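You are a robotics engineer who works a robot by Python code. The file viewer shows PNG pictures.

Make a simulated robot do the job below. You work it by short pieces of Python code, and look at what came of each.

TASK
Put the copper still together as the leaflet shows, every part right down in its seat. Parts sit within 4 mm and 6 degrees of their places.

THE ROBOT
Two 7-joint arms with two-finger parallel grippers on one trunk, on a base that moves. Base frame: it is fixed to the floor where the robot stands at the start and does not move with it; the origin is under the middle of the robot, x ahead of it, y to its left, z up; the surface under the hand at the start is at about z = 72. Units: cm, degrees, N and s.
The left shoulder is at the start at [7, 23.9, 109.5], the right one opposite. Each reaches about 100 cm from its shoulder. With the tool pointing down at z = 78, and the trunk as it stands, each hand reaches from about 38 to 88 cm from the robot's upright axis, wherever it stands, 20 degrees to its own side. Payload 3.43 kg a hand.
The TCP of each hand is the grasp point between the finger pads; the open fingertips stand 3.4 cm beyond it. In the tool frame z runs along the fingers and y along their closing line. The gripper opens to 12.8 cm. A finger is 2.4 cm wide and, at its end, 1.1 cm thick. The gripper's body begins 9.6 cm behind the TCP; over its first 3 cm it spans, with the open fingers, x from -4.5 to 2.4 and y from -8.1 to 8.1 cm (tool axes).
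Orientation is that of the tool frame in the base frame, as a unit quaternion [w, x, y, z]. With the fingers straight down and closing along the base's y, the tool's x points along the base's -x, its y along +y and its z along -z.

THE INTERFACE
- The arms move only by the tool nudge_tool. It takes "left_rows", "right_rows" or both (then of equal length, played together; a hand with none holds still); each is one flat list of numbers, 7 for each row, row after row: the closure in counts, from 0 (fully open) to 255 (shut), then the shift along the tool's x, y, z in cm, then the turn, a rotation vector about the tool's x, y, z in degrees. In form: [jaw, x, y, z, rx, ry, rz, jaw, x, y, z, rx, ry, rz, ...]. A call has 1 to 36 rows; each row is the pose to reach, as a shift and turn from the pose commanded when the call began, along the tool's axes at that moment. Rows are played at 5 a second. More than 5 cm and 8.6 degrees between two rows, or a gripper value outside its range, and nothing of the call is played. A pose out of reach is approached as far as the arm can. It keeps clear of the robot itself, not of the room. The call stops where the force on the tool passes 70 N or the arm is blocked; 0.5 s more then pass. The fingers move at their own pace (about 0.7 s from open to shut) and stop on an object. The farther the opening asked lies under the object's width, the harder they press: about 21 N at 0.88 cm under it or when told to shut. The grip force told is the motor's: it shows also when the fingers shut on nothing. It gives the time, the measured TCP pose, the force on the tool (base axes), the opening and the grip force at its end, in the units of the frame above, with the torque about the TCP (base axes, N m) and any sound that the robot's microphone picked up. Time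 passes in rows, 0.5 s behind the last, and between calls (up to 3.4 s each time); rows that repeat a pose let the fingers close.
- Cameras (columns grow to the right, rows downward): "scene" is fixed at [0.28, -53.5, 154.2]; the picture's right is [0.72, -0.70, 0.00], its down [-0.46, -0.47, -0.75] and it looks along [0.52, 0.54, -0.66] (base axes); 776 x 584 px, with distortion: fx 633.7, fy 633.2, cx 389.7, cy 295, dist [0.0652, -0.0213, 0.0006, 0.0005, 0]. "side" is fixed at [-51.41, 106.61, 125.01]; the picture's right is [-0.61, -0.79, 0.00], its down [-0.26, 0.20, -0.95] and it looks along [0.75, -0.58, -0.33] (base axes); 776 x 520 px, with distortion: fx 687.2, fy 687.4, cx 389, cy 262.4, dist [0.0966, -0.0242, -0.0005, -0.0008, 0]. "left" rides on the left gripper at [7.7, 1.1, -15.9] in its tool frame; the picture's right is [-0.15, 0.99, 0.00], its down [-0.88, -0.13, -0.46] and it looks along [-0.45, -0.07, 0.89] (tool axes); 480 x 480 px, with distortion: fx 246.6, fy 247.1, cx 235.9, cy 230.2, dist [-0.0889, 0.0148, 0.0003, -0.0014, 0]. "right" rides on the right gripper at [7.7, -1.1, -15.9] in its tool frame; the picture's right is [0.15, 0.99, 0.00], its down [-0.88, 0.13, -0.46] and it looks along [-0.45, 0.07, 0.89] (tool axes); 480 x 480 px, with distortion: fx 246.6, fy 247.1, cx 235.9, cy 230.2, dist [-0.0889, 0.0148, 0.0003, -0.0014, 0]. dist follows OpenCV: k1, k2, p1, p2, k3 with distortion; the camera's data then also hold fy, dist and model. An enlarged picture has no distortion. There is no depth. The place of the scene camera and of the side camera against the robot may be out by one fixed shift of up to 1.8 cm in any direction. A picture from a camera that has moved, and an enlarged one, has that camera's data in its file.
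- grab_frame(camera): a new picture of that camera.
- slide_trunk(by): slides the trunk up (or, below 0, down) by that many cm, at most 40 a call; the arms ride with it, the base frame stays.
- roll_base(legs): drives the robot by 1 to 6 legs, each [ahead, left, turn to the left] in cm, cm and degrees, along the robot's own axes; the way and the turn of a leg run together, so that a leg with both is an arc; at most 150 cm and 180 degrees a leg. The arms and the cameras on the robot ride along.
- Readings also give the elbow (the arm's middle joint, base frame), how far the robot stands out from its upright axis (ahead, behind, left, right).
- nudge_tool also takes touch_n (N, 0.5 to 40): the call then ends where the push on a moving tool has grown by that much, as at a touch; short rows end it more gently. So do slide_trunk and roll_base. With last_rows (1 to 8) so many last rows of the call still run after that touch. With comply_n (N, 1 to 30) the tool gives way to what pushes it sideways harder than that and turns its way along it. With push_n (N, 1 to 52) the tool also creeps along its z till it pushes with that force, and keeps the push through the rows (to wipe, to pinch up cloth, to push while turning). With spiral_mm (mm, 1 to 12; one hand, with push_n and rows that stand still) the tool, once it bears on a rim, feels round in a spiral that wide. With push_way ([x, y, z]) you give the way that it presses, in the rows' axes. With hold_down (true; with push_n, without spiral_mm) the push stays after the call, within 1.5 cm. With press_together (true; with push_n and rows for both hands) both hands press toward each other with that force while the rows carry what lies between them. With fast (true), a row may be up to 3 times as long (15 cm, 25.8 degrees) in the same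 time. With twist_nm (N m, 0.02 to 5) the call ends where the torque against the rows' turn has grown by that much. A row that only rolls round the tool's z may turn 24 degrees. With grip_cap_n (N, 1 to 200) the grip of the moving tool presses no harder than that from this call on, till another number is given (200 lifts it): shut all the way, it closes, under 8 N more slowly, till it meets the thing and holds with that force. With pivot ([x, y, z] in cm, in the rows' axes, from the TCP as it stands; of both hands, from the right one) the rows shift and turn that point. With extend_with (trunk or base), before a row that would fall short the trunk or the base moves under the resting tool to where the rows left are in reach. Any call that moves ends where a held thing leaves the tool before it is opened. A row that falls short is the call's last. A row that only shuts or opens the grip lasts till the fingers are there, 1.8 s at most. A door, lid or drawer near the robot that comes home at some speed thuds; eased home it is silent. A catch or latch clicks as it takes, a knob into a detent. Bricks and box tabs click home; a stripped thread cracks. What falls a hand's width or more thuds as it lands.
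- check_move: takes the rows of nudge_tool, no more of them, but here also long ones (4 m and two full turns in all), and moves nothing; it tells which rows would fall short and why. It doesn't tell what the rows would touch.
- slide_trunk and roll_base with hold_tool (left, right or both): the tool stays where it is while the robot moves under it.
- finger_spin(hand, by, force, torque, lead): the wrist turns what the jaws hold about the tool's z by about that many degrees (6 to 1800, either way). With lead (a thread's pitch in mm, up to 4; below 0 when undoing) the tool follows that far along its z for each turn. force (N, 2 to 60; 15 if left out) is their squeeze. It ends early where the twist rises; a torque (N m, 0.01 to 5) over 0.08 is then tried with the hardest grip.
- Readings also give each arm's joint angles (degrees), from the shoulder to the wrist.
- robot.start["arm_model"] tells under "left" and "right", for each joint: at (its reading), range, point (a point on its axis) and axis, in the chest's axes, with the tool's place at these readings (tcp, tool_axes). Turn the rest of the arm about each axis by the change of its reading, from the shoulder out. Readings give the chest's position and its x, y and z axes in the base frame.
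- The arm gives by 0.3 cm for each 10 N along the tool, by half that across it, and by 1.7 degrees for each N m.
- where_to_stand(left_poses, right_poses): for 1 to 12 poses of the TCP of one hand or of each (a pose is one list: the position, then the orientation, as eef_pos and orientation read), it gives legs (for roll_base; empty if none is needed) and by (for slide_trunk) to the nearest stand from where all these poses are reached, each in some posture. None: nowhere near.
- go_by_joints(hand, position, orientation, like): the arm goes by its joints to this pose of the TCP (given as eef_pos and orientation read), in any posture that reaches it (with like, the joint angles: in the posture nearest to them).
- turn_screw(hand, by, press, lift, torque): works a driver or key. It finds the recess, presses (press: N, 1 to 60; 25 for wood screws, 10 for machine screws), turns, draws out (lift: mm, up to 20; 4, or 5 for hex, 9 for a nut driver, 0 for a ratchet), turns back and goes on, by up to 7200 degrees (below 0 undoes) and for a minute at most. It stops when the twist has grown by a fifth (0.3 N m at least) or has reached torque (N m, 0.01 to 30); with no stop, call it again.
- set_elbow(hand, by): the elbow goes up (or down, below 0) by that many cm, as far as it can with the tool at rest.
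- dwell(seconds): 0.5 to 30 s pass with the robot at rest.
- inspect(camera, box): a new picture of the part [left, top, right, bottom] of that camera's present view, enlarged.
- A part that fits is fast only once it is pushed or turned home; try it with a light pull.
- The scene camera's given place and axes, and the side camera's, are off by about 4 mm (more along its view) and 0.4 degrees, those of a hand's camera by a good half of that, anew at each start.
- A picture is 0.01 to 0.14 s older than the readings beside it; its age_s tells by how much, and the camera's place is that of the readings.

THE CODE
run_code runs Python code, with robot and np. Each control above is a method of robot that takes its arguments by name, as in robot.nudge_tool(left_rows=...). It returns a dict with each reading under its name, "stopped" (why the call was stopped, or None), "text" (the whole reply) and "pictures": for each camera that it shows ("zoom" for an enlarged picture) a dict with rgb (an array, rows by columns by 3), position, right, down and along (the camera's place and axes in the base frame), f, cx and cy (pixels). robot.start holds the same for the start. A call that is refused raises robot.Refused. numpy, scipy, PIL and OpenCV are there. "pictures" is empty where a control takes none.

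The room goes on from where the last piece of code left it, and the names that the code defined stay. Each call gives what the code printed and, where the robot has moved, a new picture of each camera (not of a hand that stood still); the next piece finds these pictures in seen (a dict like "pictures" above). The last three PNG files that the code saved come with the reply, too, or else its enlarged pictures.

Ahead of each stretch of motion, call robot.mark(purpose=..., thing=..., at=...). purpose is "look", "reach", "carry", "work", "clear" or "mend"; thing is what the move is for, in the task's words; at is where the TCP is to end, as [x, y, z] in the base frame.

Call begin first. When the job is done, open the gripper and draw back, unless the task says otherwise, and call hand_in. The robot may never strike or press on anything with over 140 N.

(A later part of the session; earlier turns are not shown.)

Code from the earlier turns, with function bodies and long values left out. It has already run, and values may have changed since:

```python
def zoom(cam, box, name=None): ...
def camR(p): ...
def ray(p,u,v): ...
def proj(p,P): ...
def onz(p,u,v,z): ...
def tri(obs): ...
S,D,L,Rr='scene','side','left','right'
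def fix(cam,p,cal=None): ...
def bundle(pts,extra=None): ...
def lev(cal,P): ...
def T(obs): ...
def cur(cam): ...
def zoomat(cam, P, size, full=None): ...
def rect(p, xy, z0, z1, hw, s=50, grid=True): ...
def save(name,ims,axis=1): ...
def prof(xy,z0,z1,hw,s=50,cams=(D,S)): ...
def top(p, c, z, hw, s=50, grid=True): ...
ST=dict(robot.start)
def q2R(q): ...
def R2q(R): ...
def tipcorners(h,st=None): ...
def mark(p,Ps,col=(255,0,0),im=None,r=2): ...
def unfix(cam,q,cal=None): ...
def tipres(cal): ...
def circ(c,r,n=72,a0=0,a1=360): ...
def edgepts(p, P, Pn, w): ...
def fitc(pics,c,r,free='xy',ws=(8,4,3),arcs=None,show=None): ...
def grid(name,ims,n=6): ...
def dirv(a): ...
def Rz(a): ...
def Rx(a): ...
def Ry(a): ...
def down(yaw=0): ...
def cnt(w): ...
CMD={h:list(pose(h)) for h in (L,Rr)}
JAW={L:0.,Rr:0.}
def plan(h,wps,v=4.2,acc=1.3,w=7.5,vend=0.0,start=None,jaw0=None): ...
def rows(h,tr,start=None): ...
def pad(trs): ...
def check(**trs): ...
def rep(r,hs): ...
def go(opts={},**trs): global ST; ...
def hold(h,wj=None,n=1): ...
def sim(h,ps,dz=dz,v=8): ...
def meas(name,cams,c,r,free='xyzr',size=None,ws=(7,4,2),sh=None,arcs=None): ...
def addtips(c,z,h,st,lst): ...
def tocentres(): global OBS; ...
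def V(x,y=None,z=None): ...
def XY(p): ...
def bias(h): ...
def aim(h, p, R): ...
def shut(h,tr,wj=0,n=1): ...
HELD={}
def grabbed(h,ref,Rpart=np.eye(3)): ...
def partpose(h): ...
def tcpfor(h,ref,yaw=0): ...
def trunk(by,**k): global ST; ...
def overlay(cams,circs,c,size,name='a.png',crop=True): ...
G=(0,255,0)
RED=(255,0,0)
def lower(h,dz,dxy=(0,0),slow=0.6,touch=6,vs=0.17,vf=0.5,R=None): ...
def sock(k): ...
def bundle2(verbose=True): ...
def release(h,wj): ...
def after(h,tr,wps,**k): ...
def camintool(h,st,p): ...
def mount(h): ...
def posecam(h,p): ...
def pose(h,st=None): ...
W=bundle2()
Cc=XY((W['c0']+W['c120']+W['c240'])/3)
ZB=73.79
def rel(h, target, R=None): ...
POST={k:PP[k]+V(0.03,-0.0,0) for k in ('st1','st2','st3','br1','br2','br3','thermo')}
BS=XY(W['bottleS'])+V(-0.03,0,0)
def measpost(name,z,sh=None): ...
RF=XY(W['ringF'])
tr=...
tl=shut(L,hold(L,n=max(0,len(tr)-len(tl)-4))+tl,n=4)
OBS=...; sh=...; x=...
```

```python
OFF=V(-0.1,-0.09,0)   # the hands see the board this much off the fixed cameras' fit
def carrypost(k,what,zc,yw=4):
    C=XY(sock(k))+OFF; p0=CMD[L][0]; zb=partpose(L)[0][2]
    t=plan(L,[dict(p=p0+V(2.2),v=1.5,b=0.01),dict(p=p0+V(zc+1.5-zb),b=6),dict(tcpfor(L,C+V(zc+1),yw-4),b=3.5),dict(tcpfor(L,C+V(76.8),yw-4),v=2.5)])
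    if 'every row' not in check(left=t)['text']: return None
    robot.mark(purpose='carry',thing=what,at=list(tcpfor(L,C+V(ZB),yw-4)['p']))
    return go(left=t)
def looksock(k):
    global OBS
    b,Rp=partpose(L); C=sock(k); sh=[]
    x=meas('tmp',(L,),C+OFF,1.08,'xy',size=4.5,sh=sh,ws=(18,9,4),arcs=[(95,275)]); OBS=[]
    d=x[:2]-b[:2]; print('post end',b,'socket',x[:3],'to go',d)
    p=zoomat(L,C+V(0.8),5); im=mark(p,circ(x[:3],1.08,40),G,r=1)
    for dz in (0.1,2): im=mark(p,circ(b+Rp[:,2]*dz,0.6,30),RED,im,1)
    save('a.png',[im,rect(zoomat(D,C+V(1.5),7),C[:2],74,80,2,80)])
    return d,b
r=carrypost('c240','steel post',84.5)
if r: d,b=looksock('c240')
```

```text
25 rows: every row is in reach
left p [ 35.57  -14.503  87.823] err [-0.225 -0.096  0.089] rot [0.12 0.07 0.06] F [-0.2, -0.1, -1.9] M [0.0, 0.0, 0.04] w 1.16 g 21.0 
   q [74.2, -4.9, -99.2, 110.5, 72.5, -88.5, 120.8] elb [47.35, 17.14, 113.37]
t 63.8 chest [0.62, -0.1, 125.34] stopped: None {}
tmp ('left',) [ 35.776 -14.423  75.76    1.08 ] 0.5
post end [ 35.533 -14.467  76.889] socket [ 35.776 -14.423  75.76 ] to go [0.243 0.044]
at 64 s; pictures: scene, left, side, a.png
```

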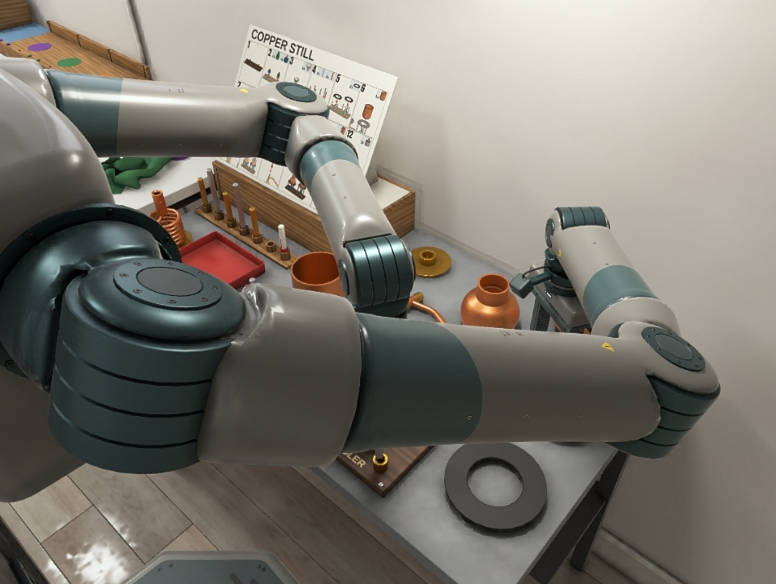

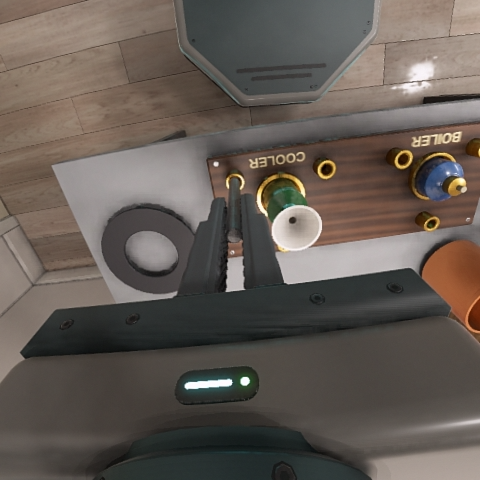

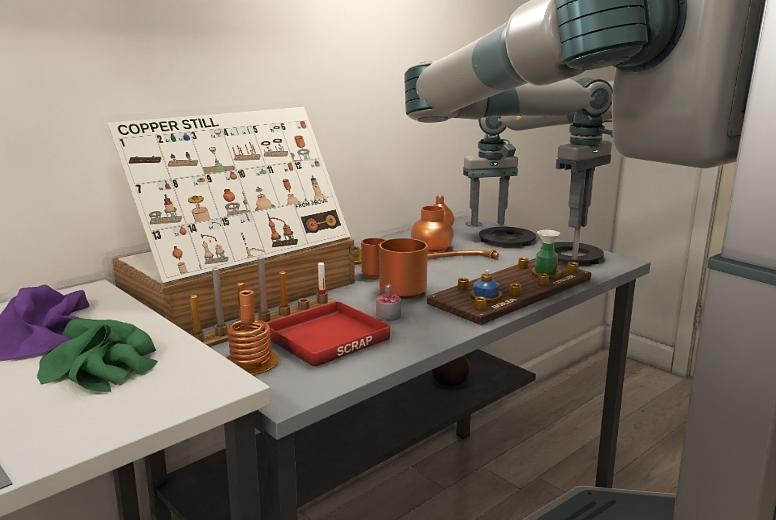

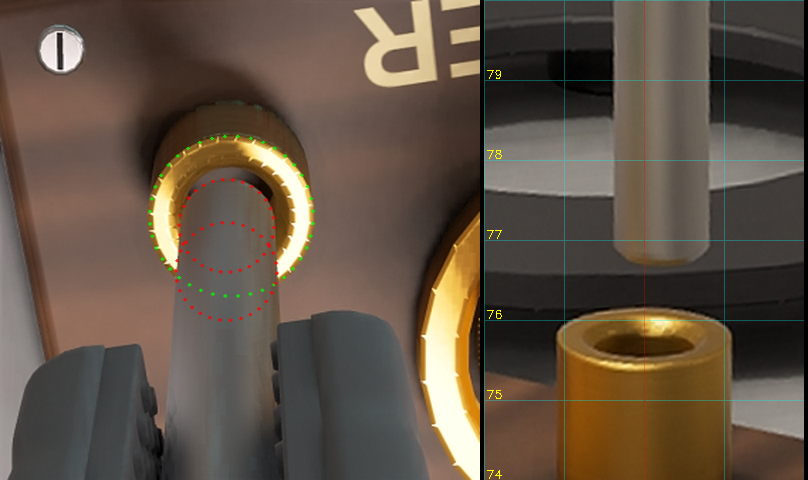

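```python
def setpost(k,d,b):
    e=bias(L)[0][:2]; dd=d+0.35*e
    r=lower(L,b[2]-ZB+0.25,dd,touch=7)
    C=sock(k); save('a.png',[zoomat(L,C+V(0.8),5)['rgb'],rect(zoomat(D,C+V(5),15),C[:2],73,88,3,35)])
    return r
r=setpost('c240',d,b)
```

```text
left p [ 35.698 -14.385  84.572] err [-0.262  0.011  0.187] rot [-0.   -0.28  0.09] F [2.5, 0.1, 2.2] M [-0.02, -0.22, 0.01] w 1.16 g 20.3 
   q [71.7, -4.8, -101.8, 108.7, 69.0, -86.9, 119.9] elb [47.18, 17.02, 111.66]
t 66.1 chest [0.64, -0.1, 125.34] stopped: None {}
part at [ 35.727 -14.373  73.638]
at 66 s; pictures: scene, left, side, a.png
```

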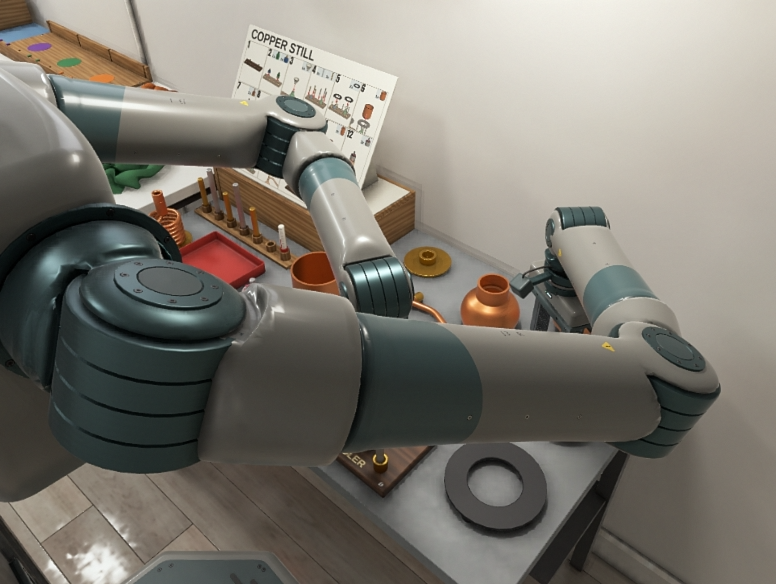

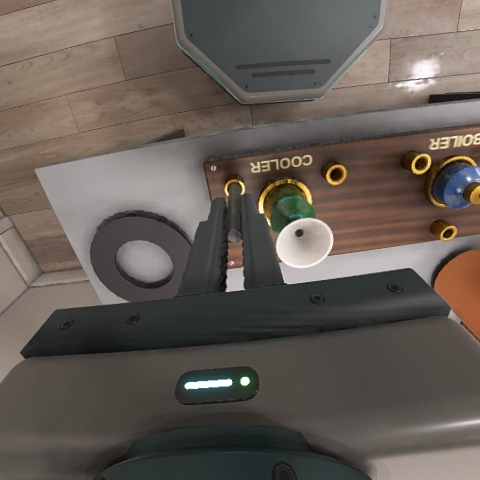

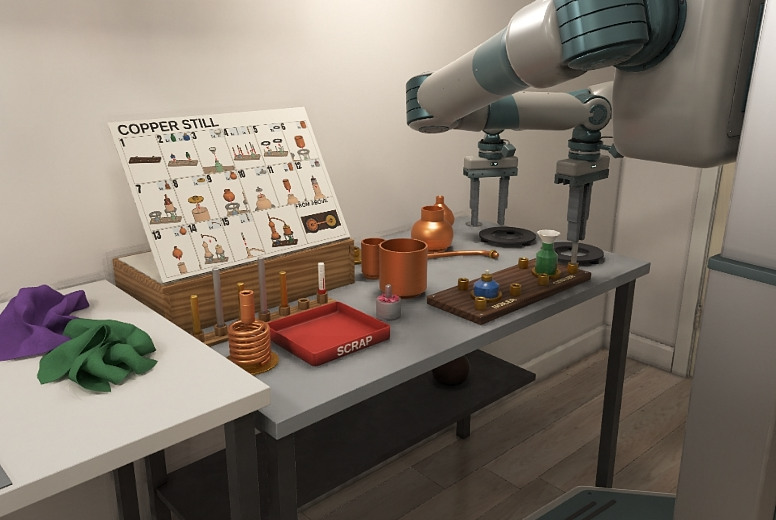

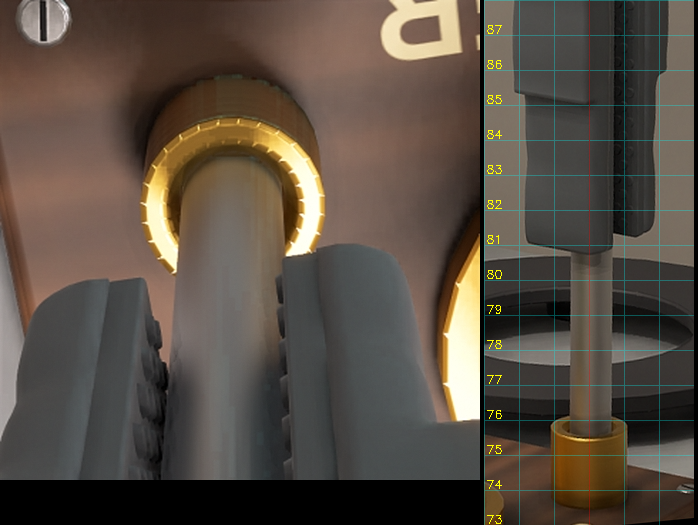

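```python
def fetchpost(name,what,zclear=91,wj=3.0):
    global OBS
    ztop=POST[name][2]; P=XY(POST[name])
    # is it still there?
    print('side view:',meas('tmp',(D,),P+V(ztop-0.1),0.6,'xy',size=4,ws=(6,4,2))[:2]-P[:2]); OBS=[]
    p0=CMD[L][0]; zh=max(zclear,ztop+3.4+2.5)
    t=after(L,release(L,wj),[dict(p=XY(p0)+V(zclear+1.0),b=2.0),dict(p=P+V(zh+1),R=down(4),b=3),dict(p=P+V(ztop+3.4+1.2),v=2.5)])
    if 'every row' not in check(left=t)['text']: return None
    robot.mark(purpose='reach',thing=what,at=list(P+V(ztop-1.5)))
    r=go(left=t); sh=[]
    x=meas('tmp',(L,),P+V(ztop-0.1),0.6,'xy',size=4,sh=sh,ws=(25,10,4)); OBS=[]
    save('b.png',sh+[zoomat(L,P+V(ztop),8)['rgb']]); return x
def grippost(x,overlap):
    global OBS
    ztop=x[2]+0.1
    r=go(left=shut(L,plan(L,[dict(rel(L,XY(x)+V(ztop-overlap+3.4)),v=2)],acc=0.7)+[],n=0)+[]) if False else None
    t=plan(L,[dict(rel(L,XY(x)+V(ztop-overlap+3.4)),v=2)],acc=0.7); t=shut(L,t+[t[-1]])
    r=go(left=t); sh=[]
    y=meas('tmp',(L,),XY(pose(L)[0])+V(x[2]),0.6,'xy',size=4,sh=sh,ws=(25,10,4)); OBS=[]; grid('c.png',sh)
    grabbed(L,XY(y)+V(72.78)); return 1.0<r['left_gripper_width']<1.3
x=fetchpost('st2','steel post',91)
print(x[:2]-POST['st2'][:2])
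```

```text
tmp ('side',) [56.712 50.334 85.059  0.6  ] 0.57
side view: [ 0.407 -0.206]
23 rows: every row is in reach
left p [56.16  50.519 89.833] err [-0.145 -0.021  0.074] rot [0.16 0.11 0.12] F [0.8, 0.0, 0.0] M [-0.02, -0.01, 0.01] w 3.02 g 0.2 
   q [81.6, 68.6, -96.9, 95.6, 85.0, -75.7, 31.9] elb [25.31, 62.75, 122.55]
t 72.2 chest [0.55, 0.01, 125.28] stopped: None {}
tmp ('left',) [56.373 50.557 85.059  0.6  ] 0.29
[0.068 0.017]
at 72 s; pictures: scene, left, side, b.png
```

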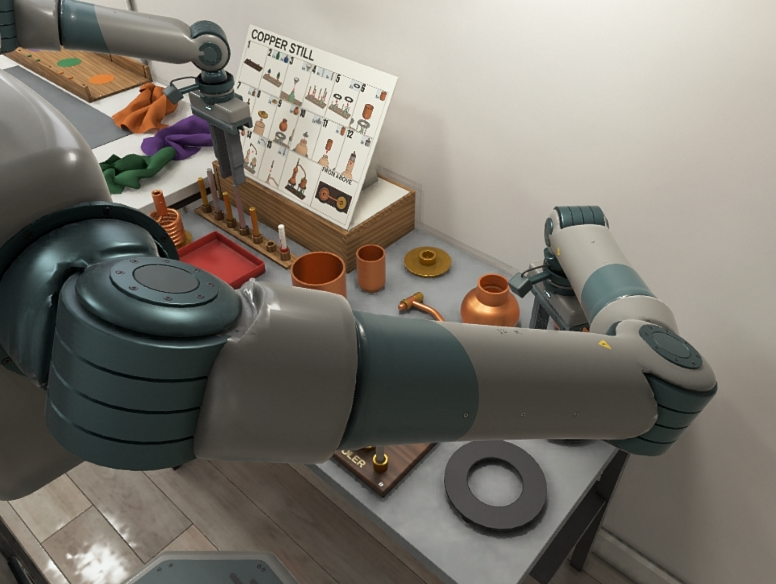

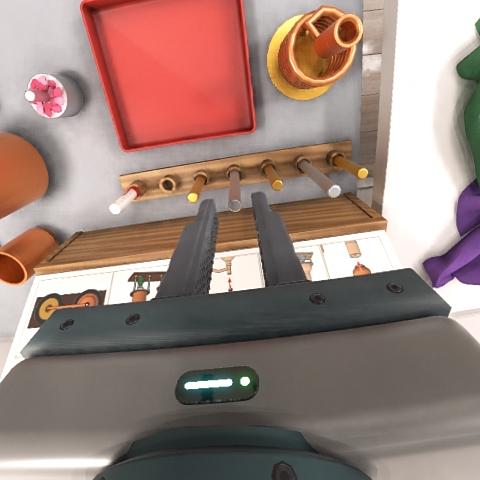

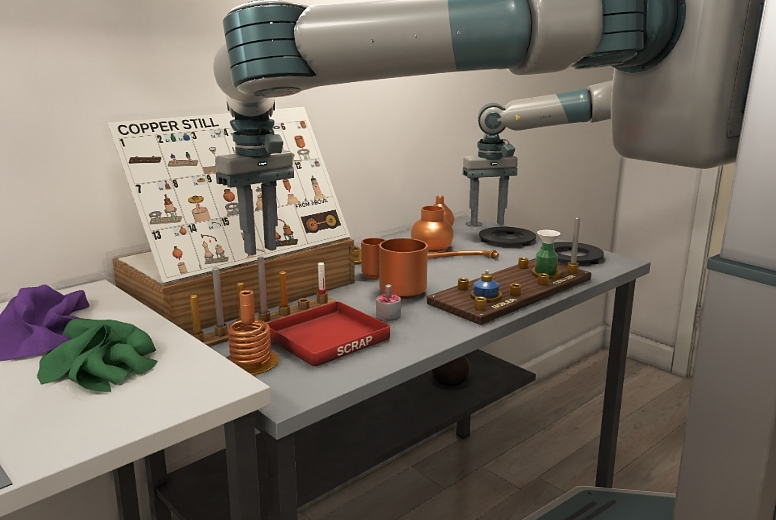

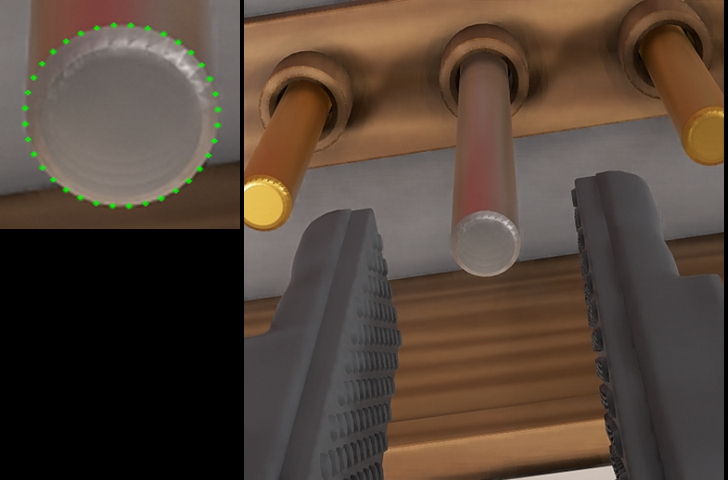

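```python
if grippost(x,5.0):
    r=carrypost('c0','steel post',84.0)
    if r: d,b=looksock('c0')
```

```text
left p [56.473 50.646 83.545] err [-0.045  0.068  0.059] rot [0.2  0.1  0.03] F [-0.1, -0.3, -0.1] M [-0.01, -0.02, 0.02] w 1.16 g 21.4 
   q [75.6, 65.8, -98.5, 91.2, 83.0, -68.6, 31.2] elb [26.74, 61.7, 120.23]
t 74.5 chest [0.59, 0.2, 125.73] stopped: None {}
tmp ('left',) [56.441 50.65  85.059  0.6  ] 0.76
held [ 0.016 -0.032 10.765]
25 rows: every row is in reach
left p [44.356 -8.401 87.58 ] err [-0.327 -0.009  0.016] rot [ 0.09  0.03 -0.01] F [-0.2, -0.2, -0.8] M [0.0, 0.02, 0.01] w 1.15 g 20.7 
   q [77.9, 5.5, -99.3, 107.5, 75.2, -84.1, 107.8] elb [48.66, 24.84, 116.01]
t 80.8 chest [0.53, -0.09, 125.52] stopped: None {}
tmp ('left',) [44.65  -8.345 75.76   1.08 ] 1.01
post end [44.319 -8.38  76.816] socket [44.65  -8.345 75.76 ] to go [0.331 0.035]
at 81 s; pictures: scene, left, side, c.png, a.png
```

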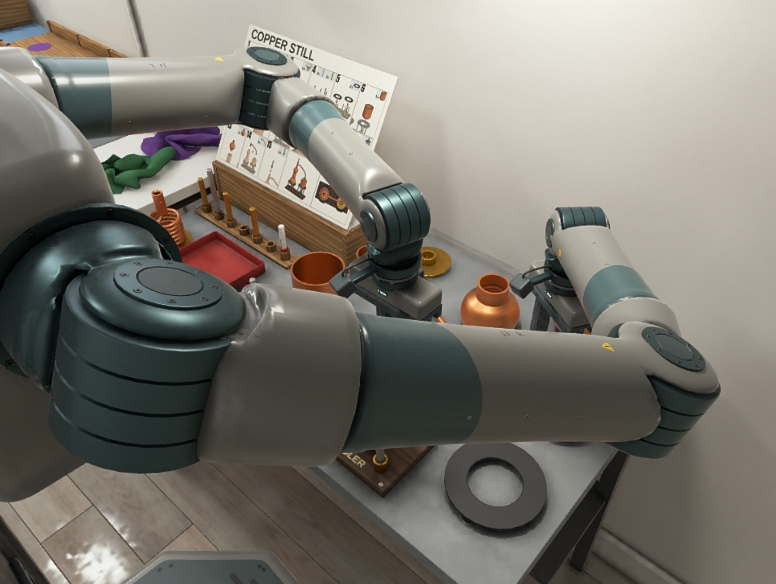

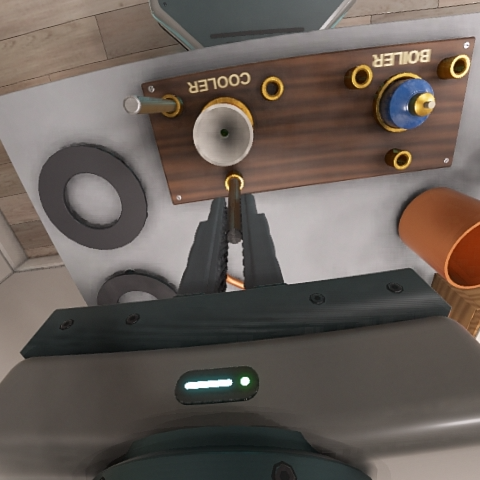

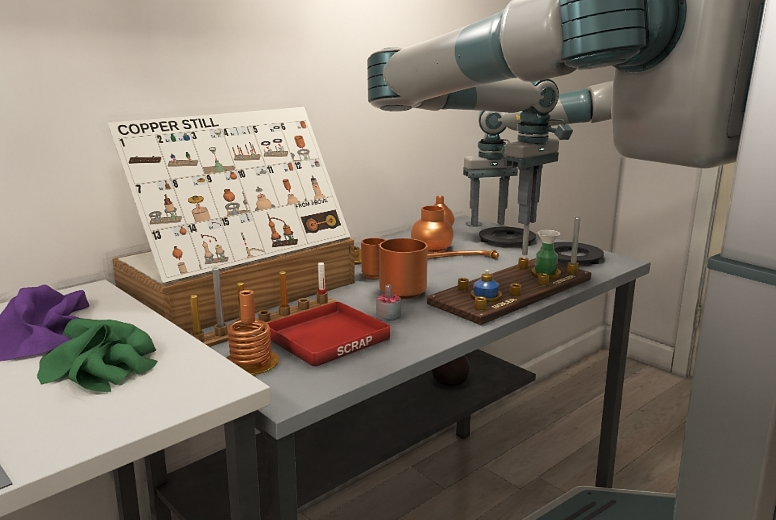

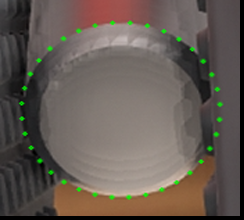

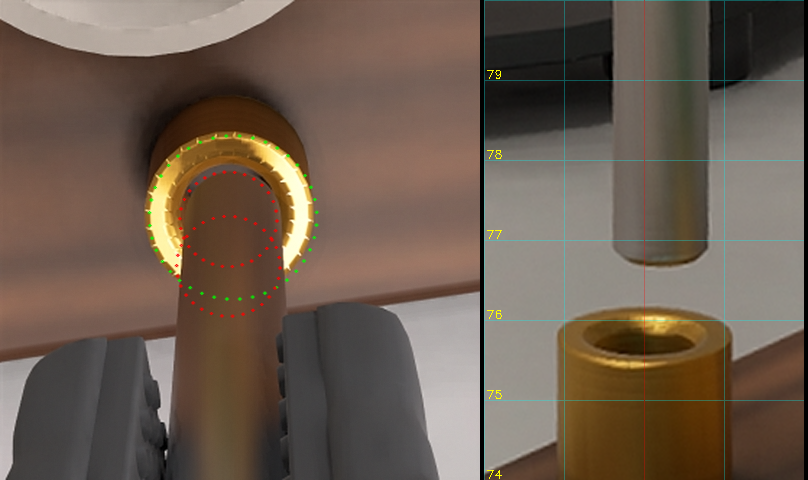

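```python
def setpost(k,d,b):
    r=lower(L,b[2]-ZB+0.25,d,touch=7)
    C=sock(k); save('a.png',[zoomat(L,C+V(0.8),5)['rgb'],rect(zoomat(D,C+V(5),15),C[:2],73,88,3,35)])
    return r
r=setpost('c0',(0.28,-0.05),b)
```

```text
left p [44.654 -8.432 84.598] err [-0.309  0.01   0.309] rot [0.2  0.11 0.04] F [-0.8, 0.2, 1.2] M [0.02, 0.01, 0.02] w 1.15 g 21.7 
   q [75.8, 5.1, -101.6, 104.9, 72.8, -81.9, 106.5] elb [48.48, 24.8, 114.48]
t 83.8 chest [0.47, -0.17, 125.56] stopped: stopped in row 10 (left hand): the force on the tool changed by as much as was asked; the commanded pose now lies on the row's line, as far along as the tool got {}
part at [44.601 -8.389 73.834]
at 84 s; pictures: scene, left, side, a.png
```

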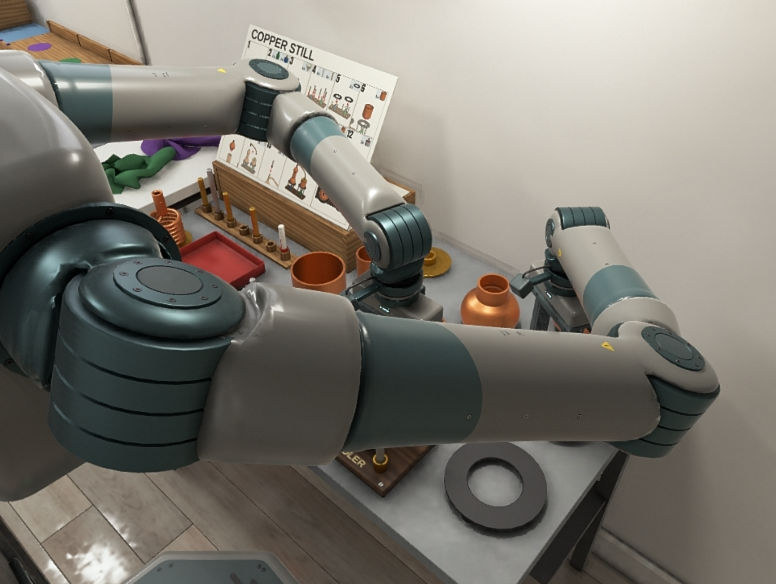

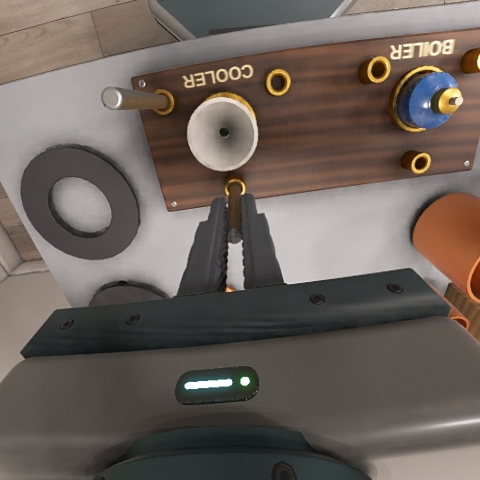

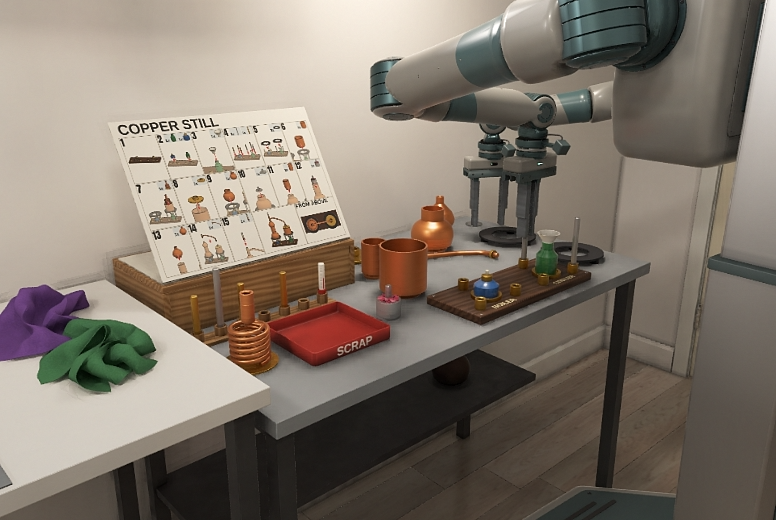

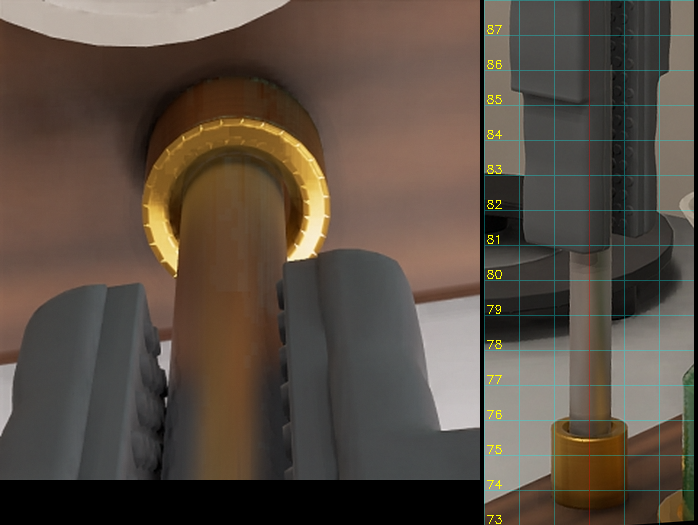

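```python
CMD[L][0]=V(44.963,-8.442,84.56); CMD[L][1]=tcpfor(L,V(0),0)['R']
def go(opts={},**trs):
    global ST
    trs=pad(trs); n=len(next(iter(trs.values()))); k=int(np.ceil(n/36)); cuts=np.round(np.linspace(0,n,k+1)).astype(int)
    for a,b in zip(cuts[:-1],cuts[1:]):
        C0={h:(CMD[h][0].copy(),CMD[h][1].copy(),JAW[h]) for h in trs}
        r=robot.nudge_tool(**{h+'_rows':rows(h,t[a:b]) for h,t in trs.items()},**opts); ST=r
        for h,t in trs.items(): CMD[h]=[t[b-1][0].copy(),t[b-1][1].copy()]; JAW[h]=t[b-1][2]
        if r['stopped']: break
    if r['stopped']:
        for h,t in trs.items():
            pl=[C0[h]]+t[a:b]; p=pose(h)[0]; best=None
            for u,v in zip(pl[:-1],pl[1:]):
                d=v[0]-u[0]; s=np.clip(np.dot(p-u[0],d)/max(np.dot(d,d),1e-9),0,1); q=u[0]+s*d; e=np.linalg.norm(q-p)
                if best is None or e<best[0]: best=(e,q,v[1] if s>0.5 else u[1])
            CMD[h]=[best[1].copy(),best[2].copy()] if best[0]<1 else list(pose(h))
    rep(r,trs); return r
x=fetchpost('st3','steel post',91)
print(x[:2]-POST['st3'][:2])
```

```text
tmp ('side',) [55.321 59.637 85.044  0.6  ] 0.6
side view: [-0.317  0.124]
23 rows: every row is in reach
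left p [55.456 59.538 89.806] err [-0.182  0.025  0.062] rot [ 0.26  0.09 -0.09] F [-0.2, -0.3, 1.0] M [-0.01, 0.02, -0.02] w 3.04 g 0.0 
   q [81.9, 72.5, -97.8, 85.9, 88.2, -74.3, 17.7] elb [22.86, 63.79, 123.02]
t 90.1 chest [0.48, 0.2, 125.54] stopped: None {}
tmp ('left',) [55.762 59.592 85.044  0.6  ] 0.23
[0.124 0.078]
at 90 s; pictures: scene, left, side, b.png
```

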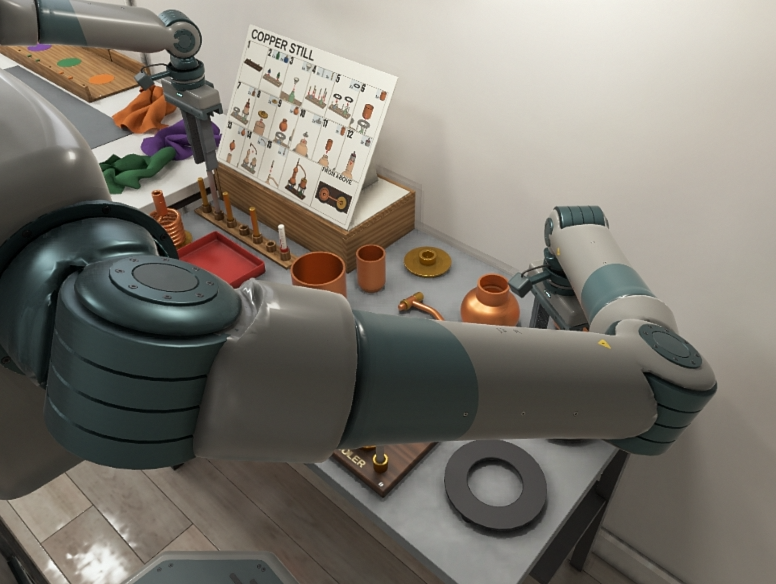

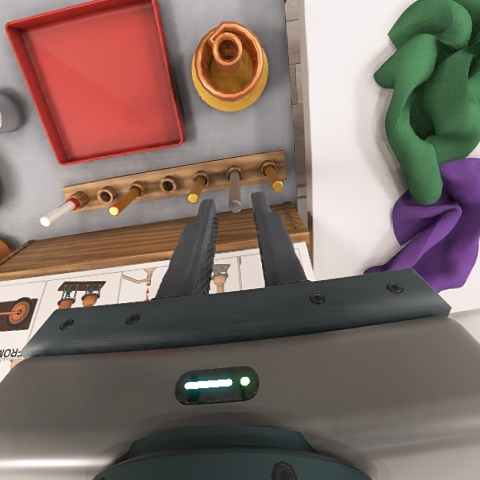

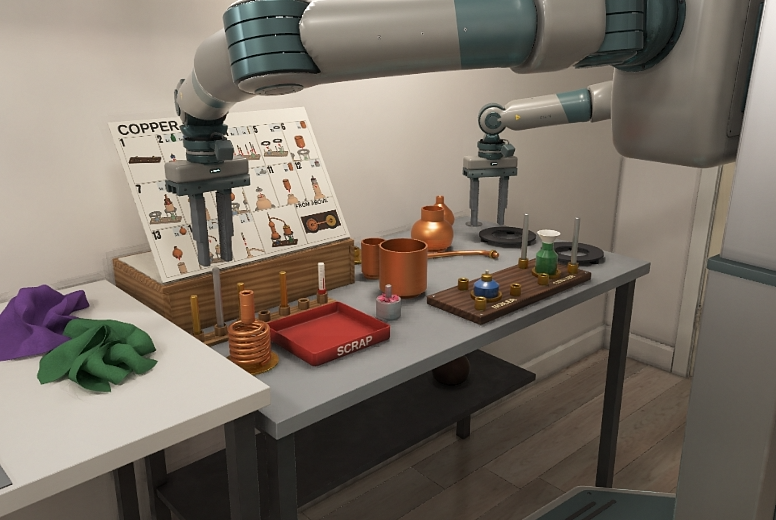

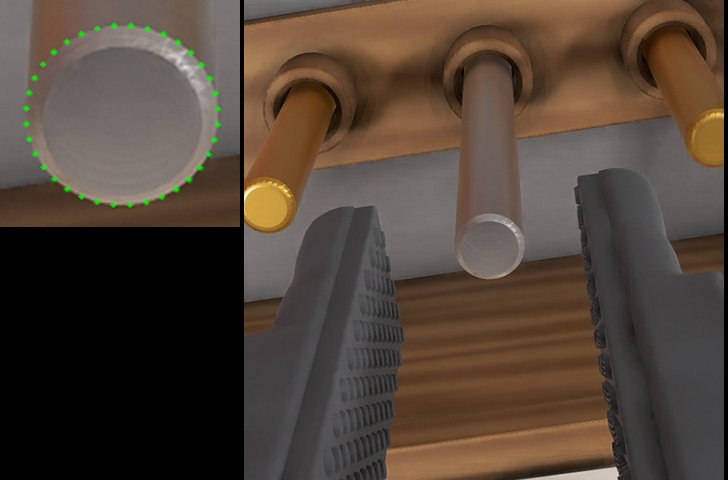

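```python
def carrypost(k,what,zc,yw=4,pre=V(0.2,0.03,0)):
    C=XY(sock(k))+OFF+pre; p0=CMD[L][0]; zb=partpose(L)[0][2]
    t=plan(L,[dict(p=p0+V(2.2),v=1.5,b=0.01),dict(p=p0+V(zc+1.5-zb),b=6),dict(tcpfor(L,C+V(zc+1),yw-4),b=3.5),dict(tcpfor(L,C+V(76.8),yw-4),v=2.5)])
    if 'every row' not in check(left=t)['text']: return None
    robot.mark(purpose='carry',thing=what,at=list(tcpfor(L,C+V(ZB),yw-4)['p']))
    return go(left=t)
if grippost(x,4.8):
    r=carrypost('c120','steel post',84.0)
    if r: d,b=looksock('c120')
```

```text
left p [55.734 59.596 83.854] err [-0.211  0.029  0.172] rot [0.21 0.03 0.  ] F [0.6, 0.5, 1.8] M [0.04, -0.05, 0.01] w 1.16 g 21.0 
   q [75.7, 69.5, -98.8, 81.2, 87.9, -67.2, 16.5] elb [24.08, 62.76, 120.75]
t 92.1 chest [0.53, 0.14, 125.78] stopped: None {}
tmp ('left',) [55.641 59.577 85.044  0.6  ] 1.22
held [ 0.092 -0.054 11.074]
26 rows: every row is in reach
left p [35.042 -3.763 88.099] err [-0.259 -0.112  0.225] rot [ 0.07  0.18 -0.07] F [0.0, -0.3, -1.6] M [0.0, 0.02, 0.01] w 1.15 g 21.1 
   q [77.5, 8.1, -103.1, 125.9, 71.2, -85.8, 123.9] elb [48.84, 27.03, 115.72]
t 98.5 chest [0.54, -0.02, 125.42] stopped: None {}
tmp ('left',) [35.085 -3.688 75.76   1.08 ] 0.64
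post end [34.914 -3.768 77.025] socket [35.085 -3.688 75.76 ] to go [0.171 0.08 ]
at 99 s; pictures: scene, left, side, c.png, a.png
```

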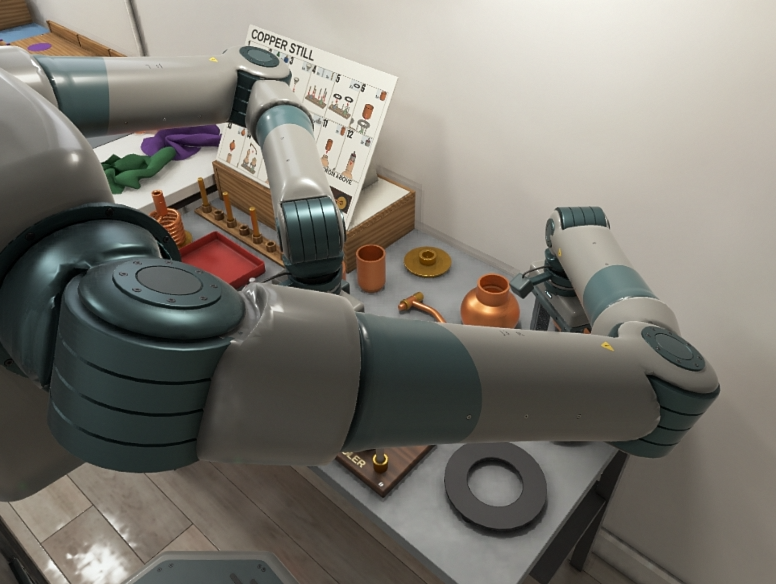

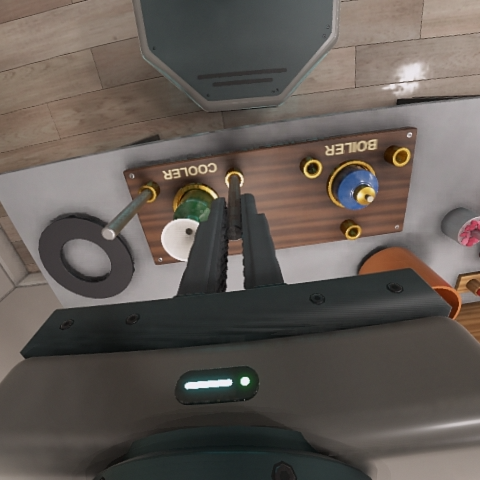

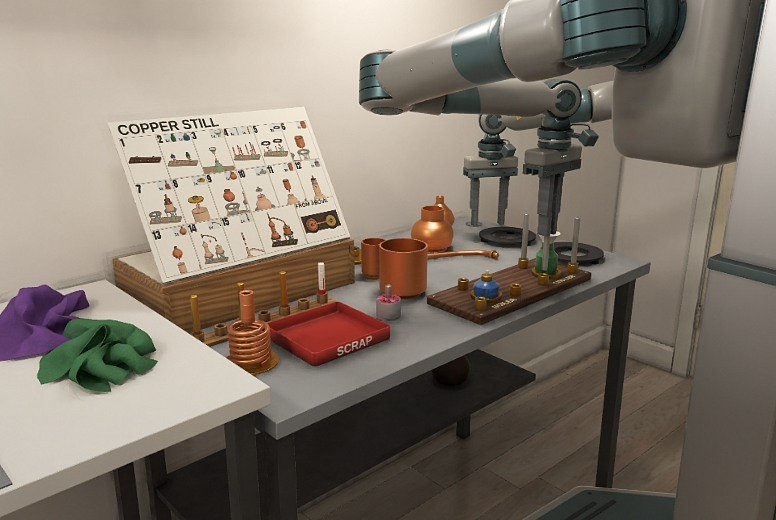

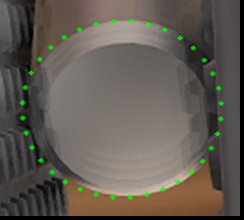

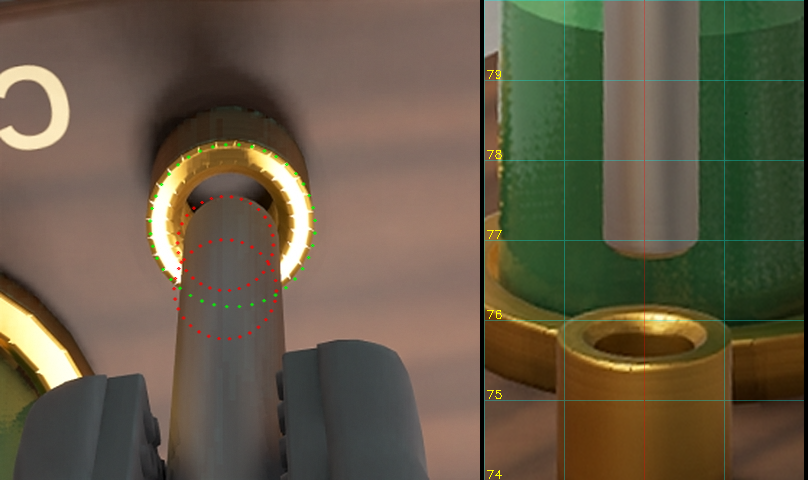

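```python
r=setpost('c120',(0.12,0.01),b)
```

```text
left p [35.312 -3.824 84.96 ] err [-0.109 -0.183  0.   ] rot [ 0.11  0.47 -0.07] F [-0.4, 0.3, -0.8] M [-0.05, 0.02, -0.02] w 1.15 g 21.3 
   q [74.6, 8.5, -105.4, 123.5, 67.8, -84.3, 122.0] elb [47.96, 26.95, 113.28]
t 101.4 chest [0.53, -0.03, 125.41] stopped: stopped in row 11 (left hand): the force on the tool changed by as much as was asked; the commanded pose now lies on the row's line, as far along as the tool got {}
part at [35.127 -3.823 73.887]
at 101 s; pictures: scene, left, side, a.png
```

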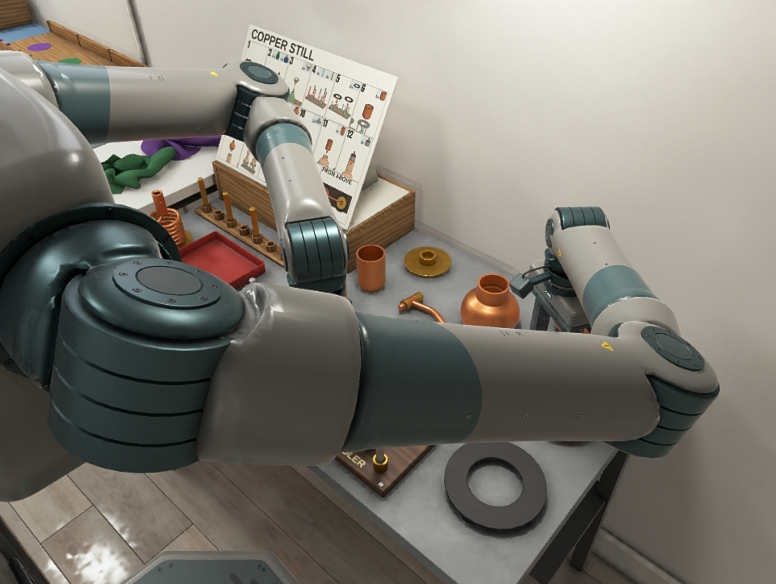

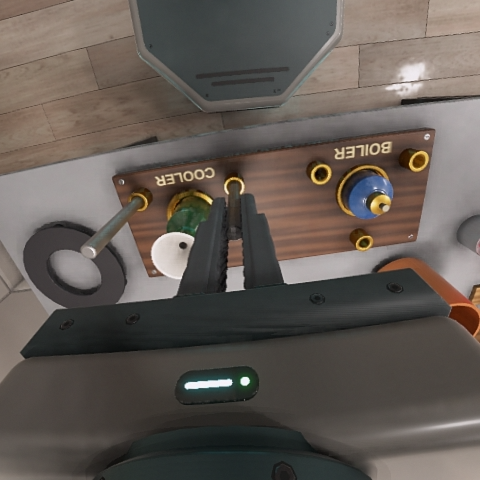

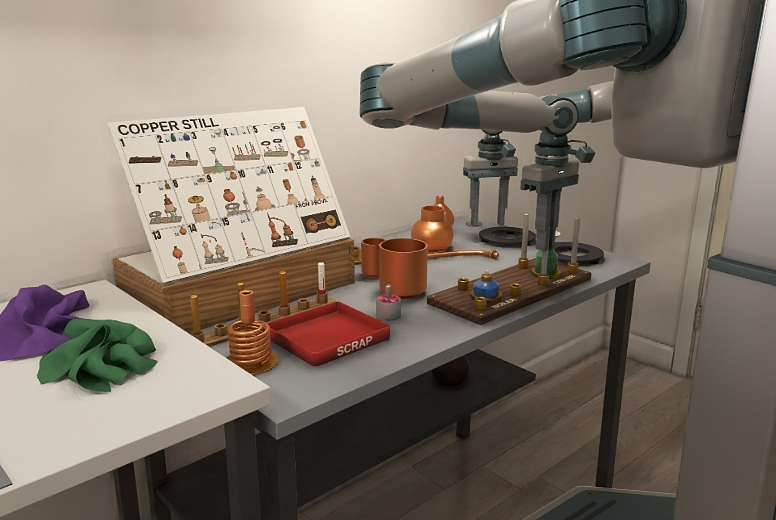

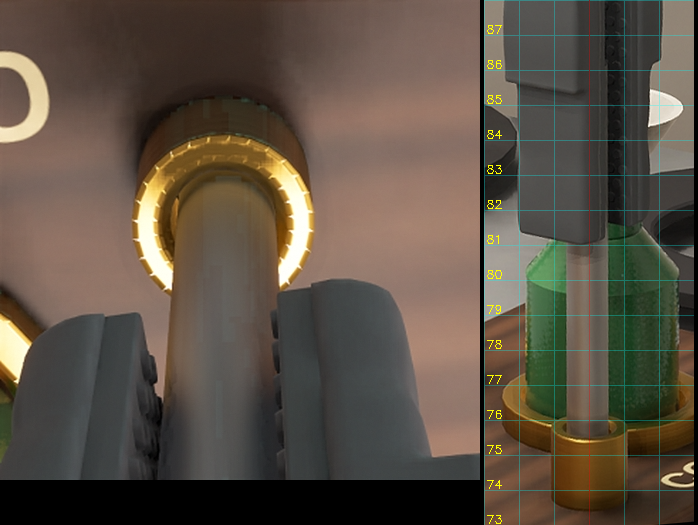

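```python
def fetchpost(name,what,zclear=91,wj=3.0):
    global OBS
    ztop=POST[name][2]; P=XY(POST[name])
    p0=CMD[L][0]; zh=ztop+3.4+4
    t=after(L,release(L,wj),[dict(p=XY(p0)+V(zclear+1.0),b=2.0),dict(p=P+V(zh+1),R=down(4),b=3),dict(p=P+V(0.15,0,ztop+3.4+1.2),v=2.5)])
    if 'every row' not in check(left=t)['text']: return None
    robot.mark(purpose='reach',thing=what,at=list(P+V(ztop-1)))
    r=go(left=t); sh=[]
    x=meas('tmp',(L,),P+V(ztop-0.1),0.6,'xy',size=4,sh=sh,ws=(25,10,4)); OBS=[]
    save('b.png',sh+[zoomat(L,P+V(ztop),8)['rgb']]); print(x[:2]-P[:2]); return x
x=fetchpost('br1','brass post',91,2.7)
save('a.png',zoomat(D,Cc+V(81),16)['rgb'])
```

```text
20 rows: every row is in reach
left p [56.564 46.02  85.78 ] err [-0.178 -0.059  0.017] rot [ 0.24  0.13 -0.1 ] F [0.0, 0.3, -0.3] M [0.0, 0.0, -0.05] w 2.7 g 0.1 
   q [82.1, 63.9, -103.9, 96.8, 83.3, -69.7, 38.4] elb [28.2, 60.87, 121.44]
t 107.1 chest [0.57, 0.15, 125.45] stopped: None {}
tmp ('left',) [56.636 46.037 81.064  0.6  ] 0.68
[ 0.044 -0.042]
at 107 s; pictures: scene, left, side, b.png, a.png
```

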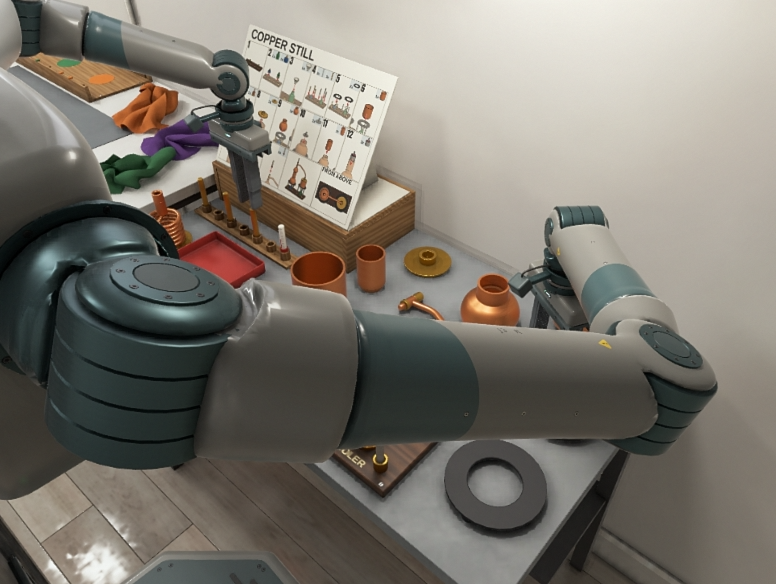

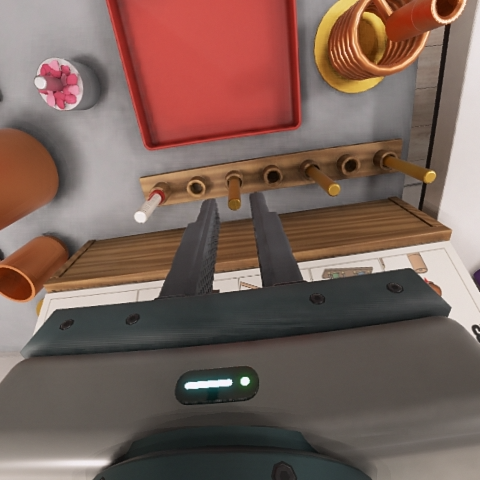

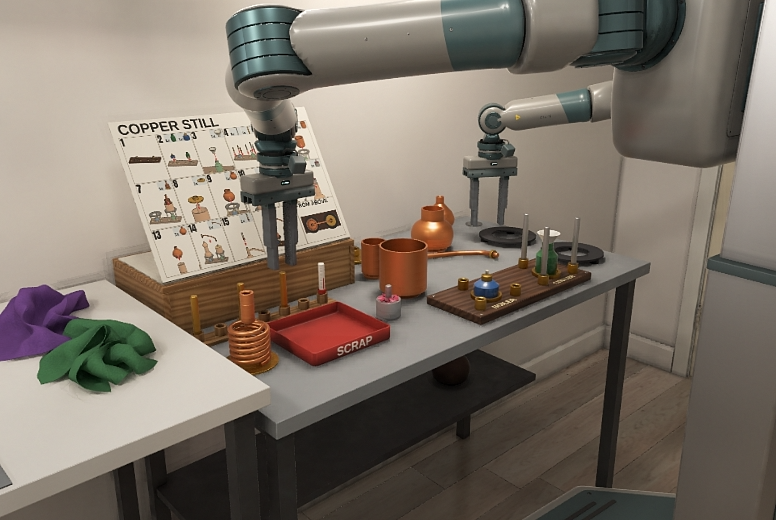

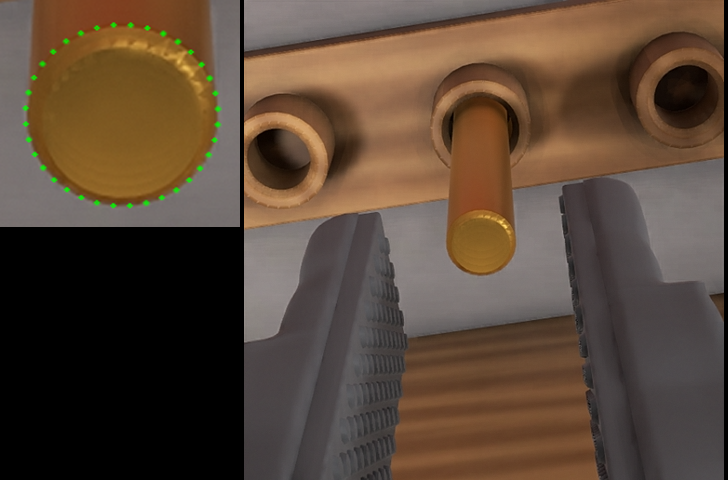

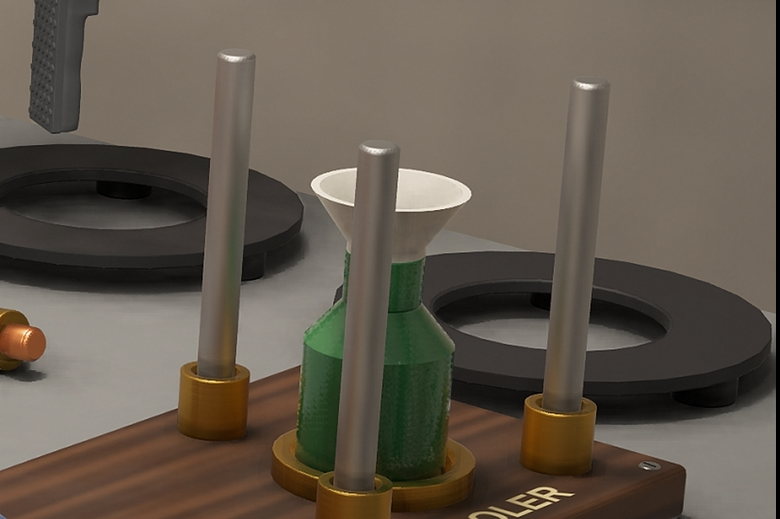

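```python
def grippost(x,overlap):
    global OBS
    ztop=x[2]+0.1
    t=plan(L,[dict(rel(L,XY(x)+V(ztop-overlap+3.4)),v=2)],acc=0.7); t=shut(L,t+[t[-1]])
    r=go(left=t); sh=[]
    y=meas('tmp',(L,),XY(pose(L)[0])+V(x[2]),0.6,'xy',size=4,sh=sh,ws=(25,10,4)); OBS=[]; grid('c.png',sh)
    grabbed(L,XY(y)+V(72.76)); HELD[L][0][1]=0.0; return 1.0<r['left_gripper_width']<1.3
if grippost(x,4.0):
    r=carrypost('b240','brass post',82.0)
    if r: d,b=looksock('b240')
```

```text
left p [56.75  46.161 80.677] err [-0.064  0.065  0.13 ] rot [0.25 0.08 0.03] F [-0.1, -0.7, -0.2] M [-0.04, 0.01, -0.01] w 1.13 g 21.5 
   q [77.7, 61.4, -105.8, 92.7, 81.8, -63.9, 38.0] elb [29.6, 60.12, 119.62]
t 109.2 chest [0.61, 0.09, 125.6] stopped: None {}
tmp ('left',) [56.819 46.176 81.064  0.6  ] 0.42
held [-0.077 -0.025  7.917]
20 rows: every row is in reach
left p [34.198  5.31  84.602] err [-0.297 -0.175 -0.115] rot [ 0.03  0.11 -0.07] F [-0.3, -0.7, -0.8] M [0.0, -0.04, 0.02] w 1.12 g 20.9 
   q [73.6, 21.2, -107.1, 134.0, 63.0, -85.1, 120.3] elb [46.22, 36.58, 112.98]
t 114.2 chest [0.51, -0.11, 125.25] stopped: None {}
tmp ('left',) [34.305  5.571 75.76   1.08 ] 0.98
post end [34.249  5.354 76.685] socket [34.305  5.571 75.76 ] to go [0.056 0.217]
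at 114 s; pictures: scene, left, side, c.png, a.png
```

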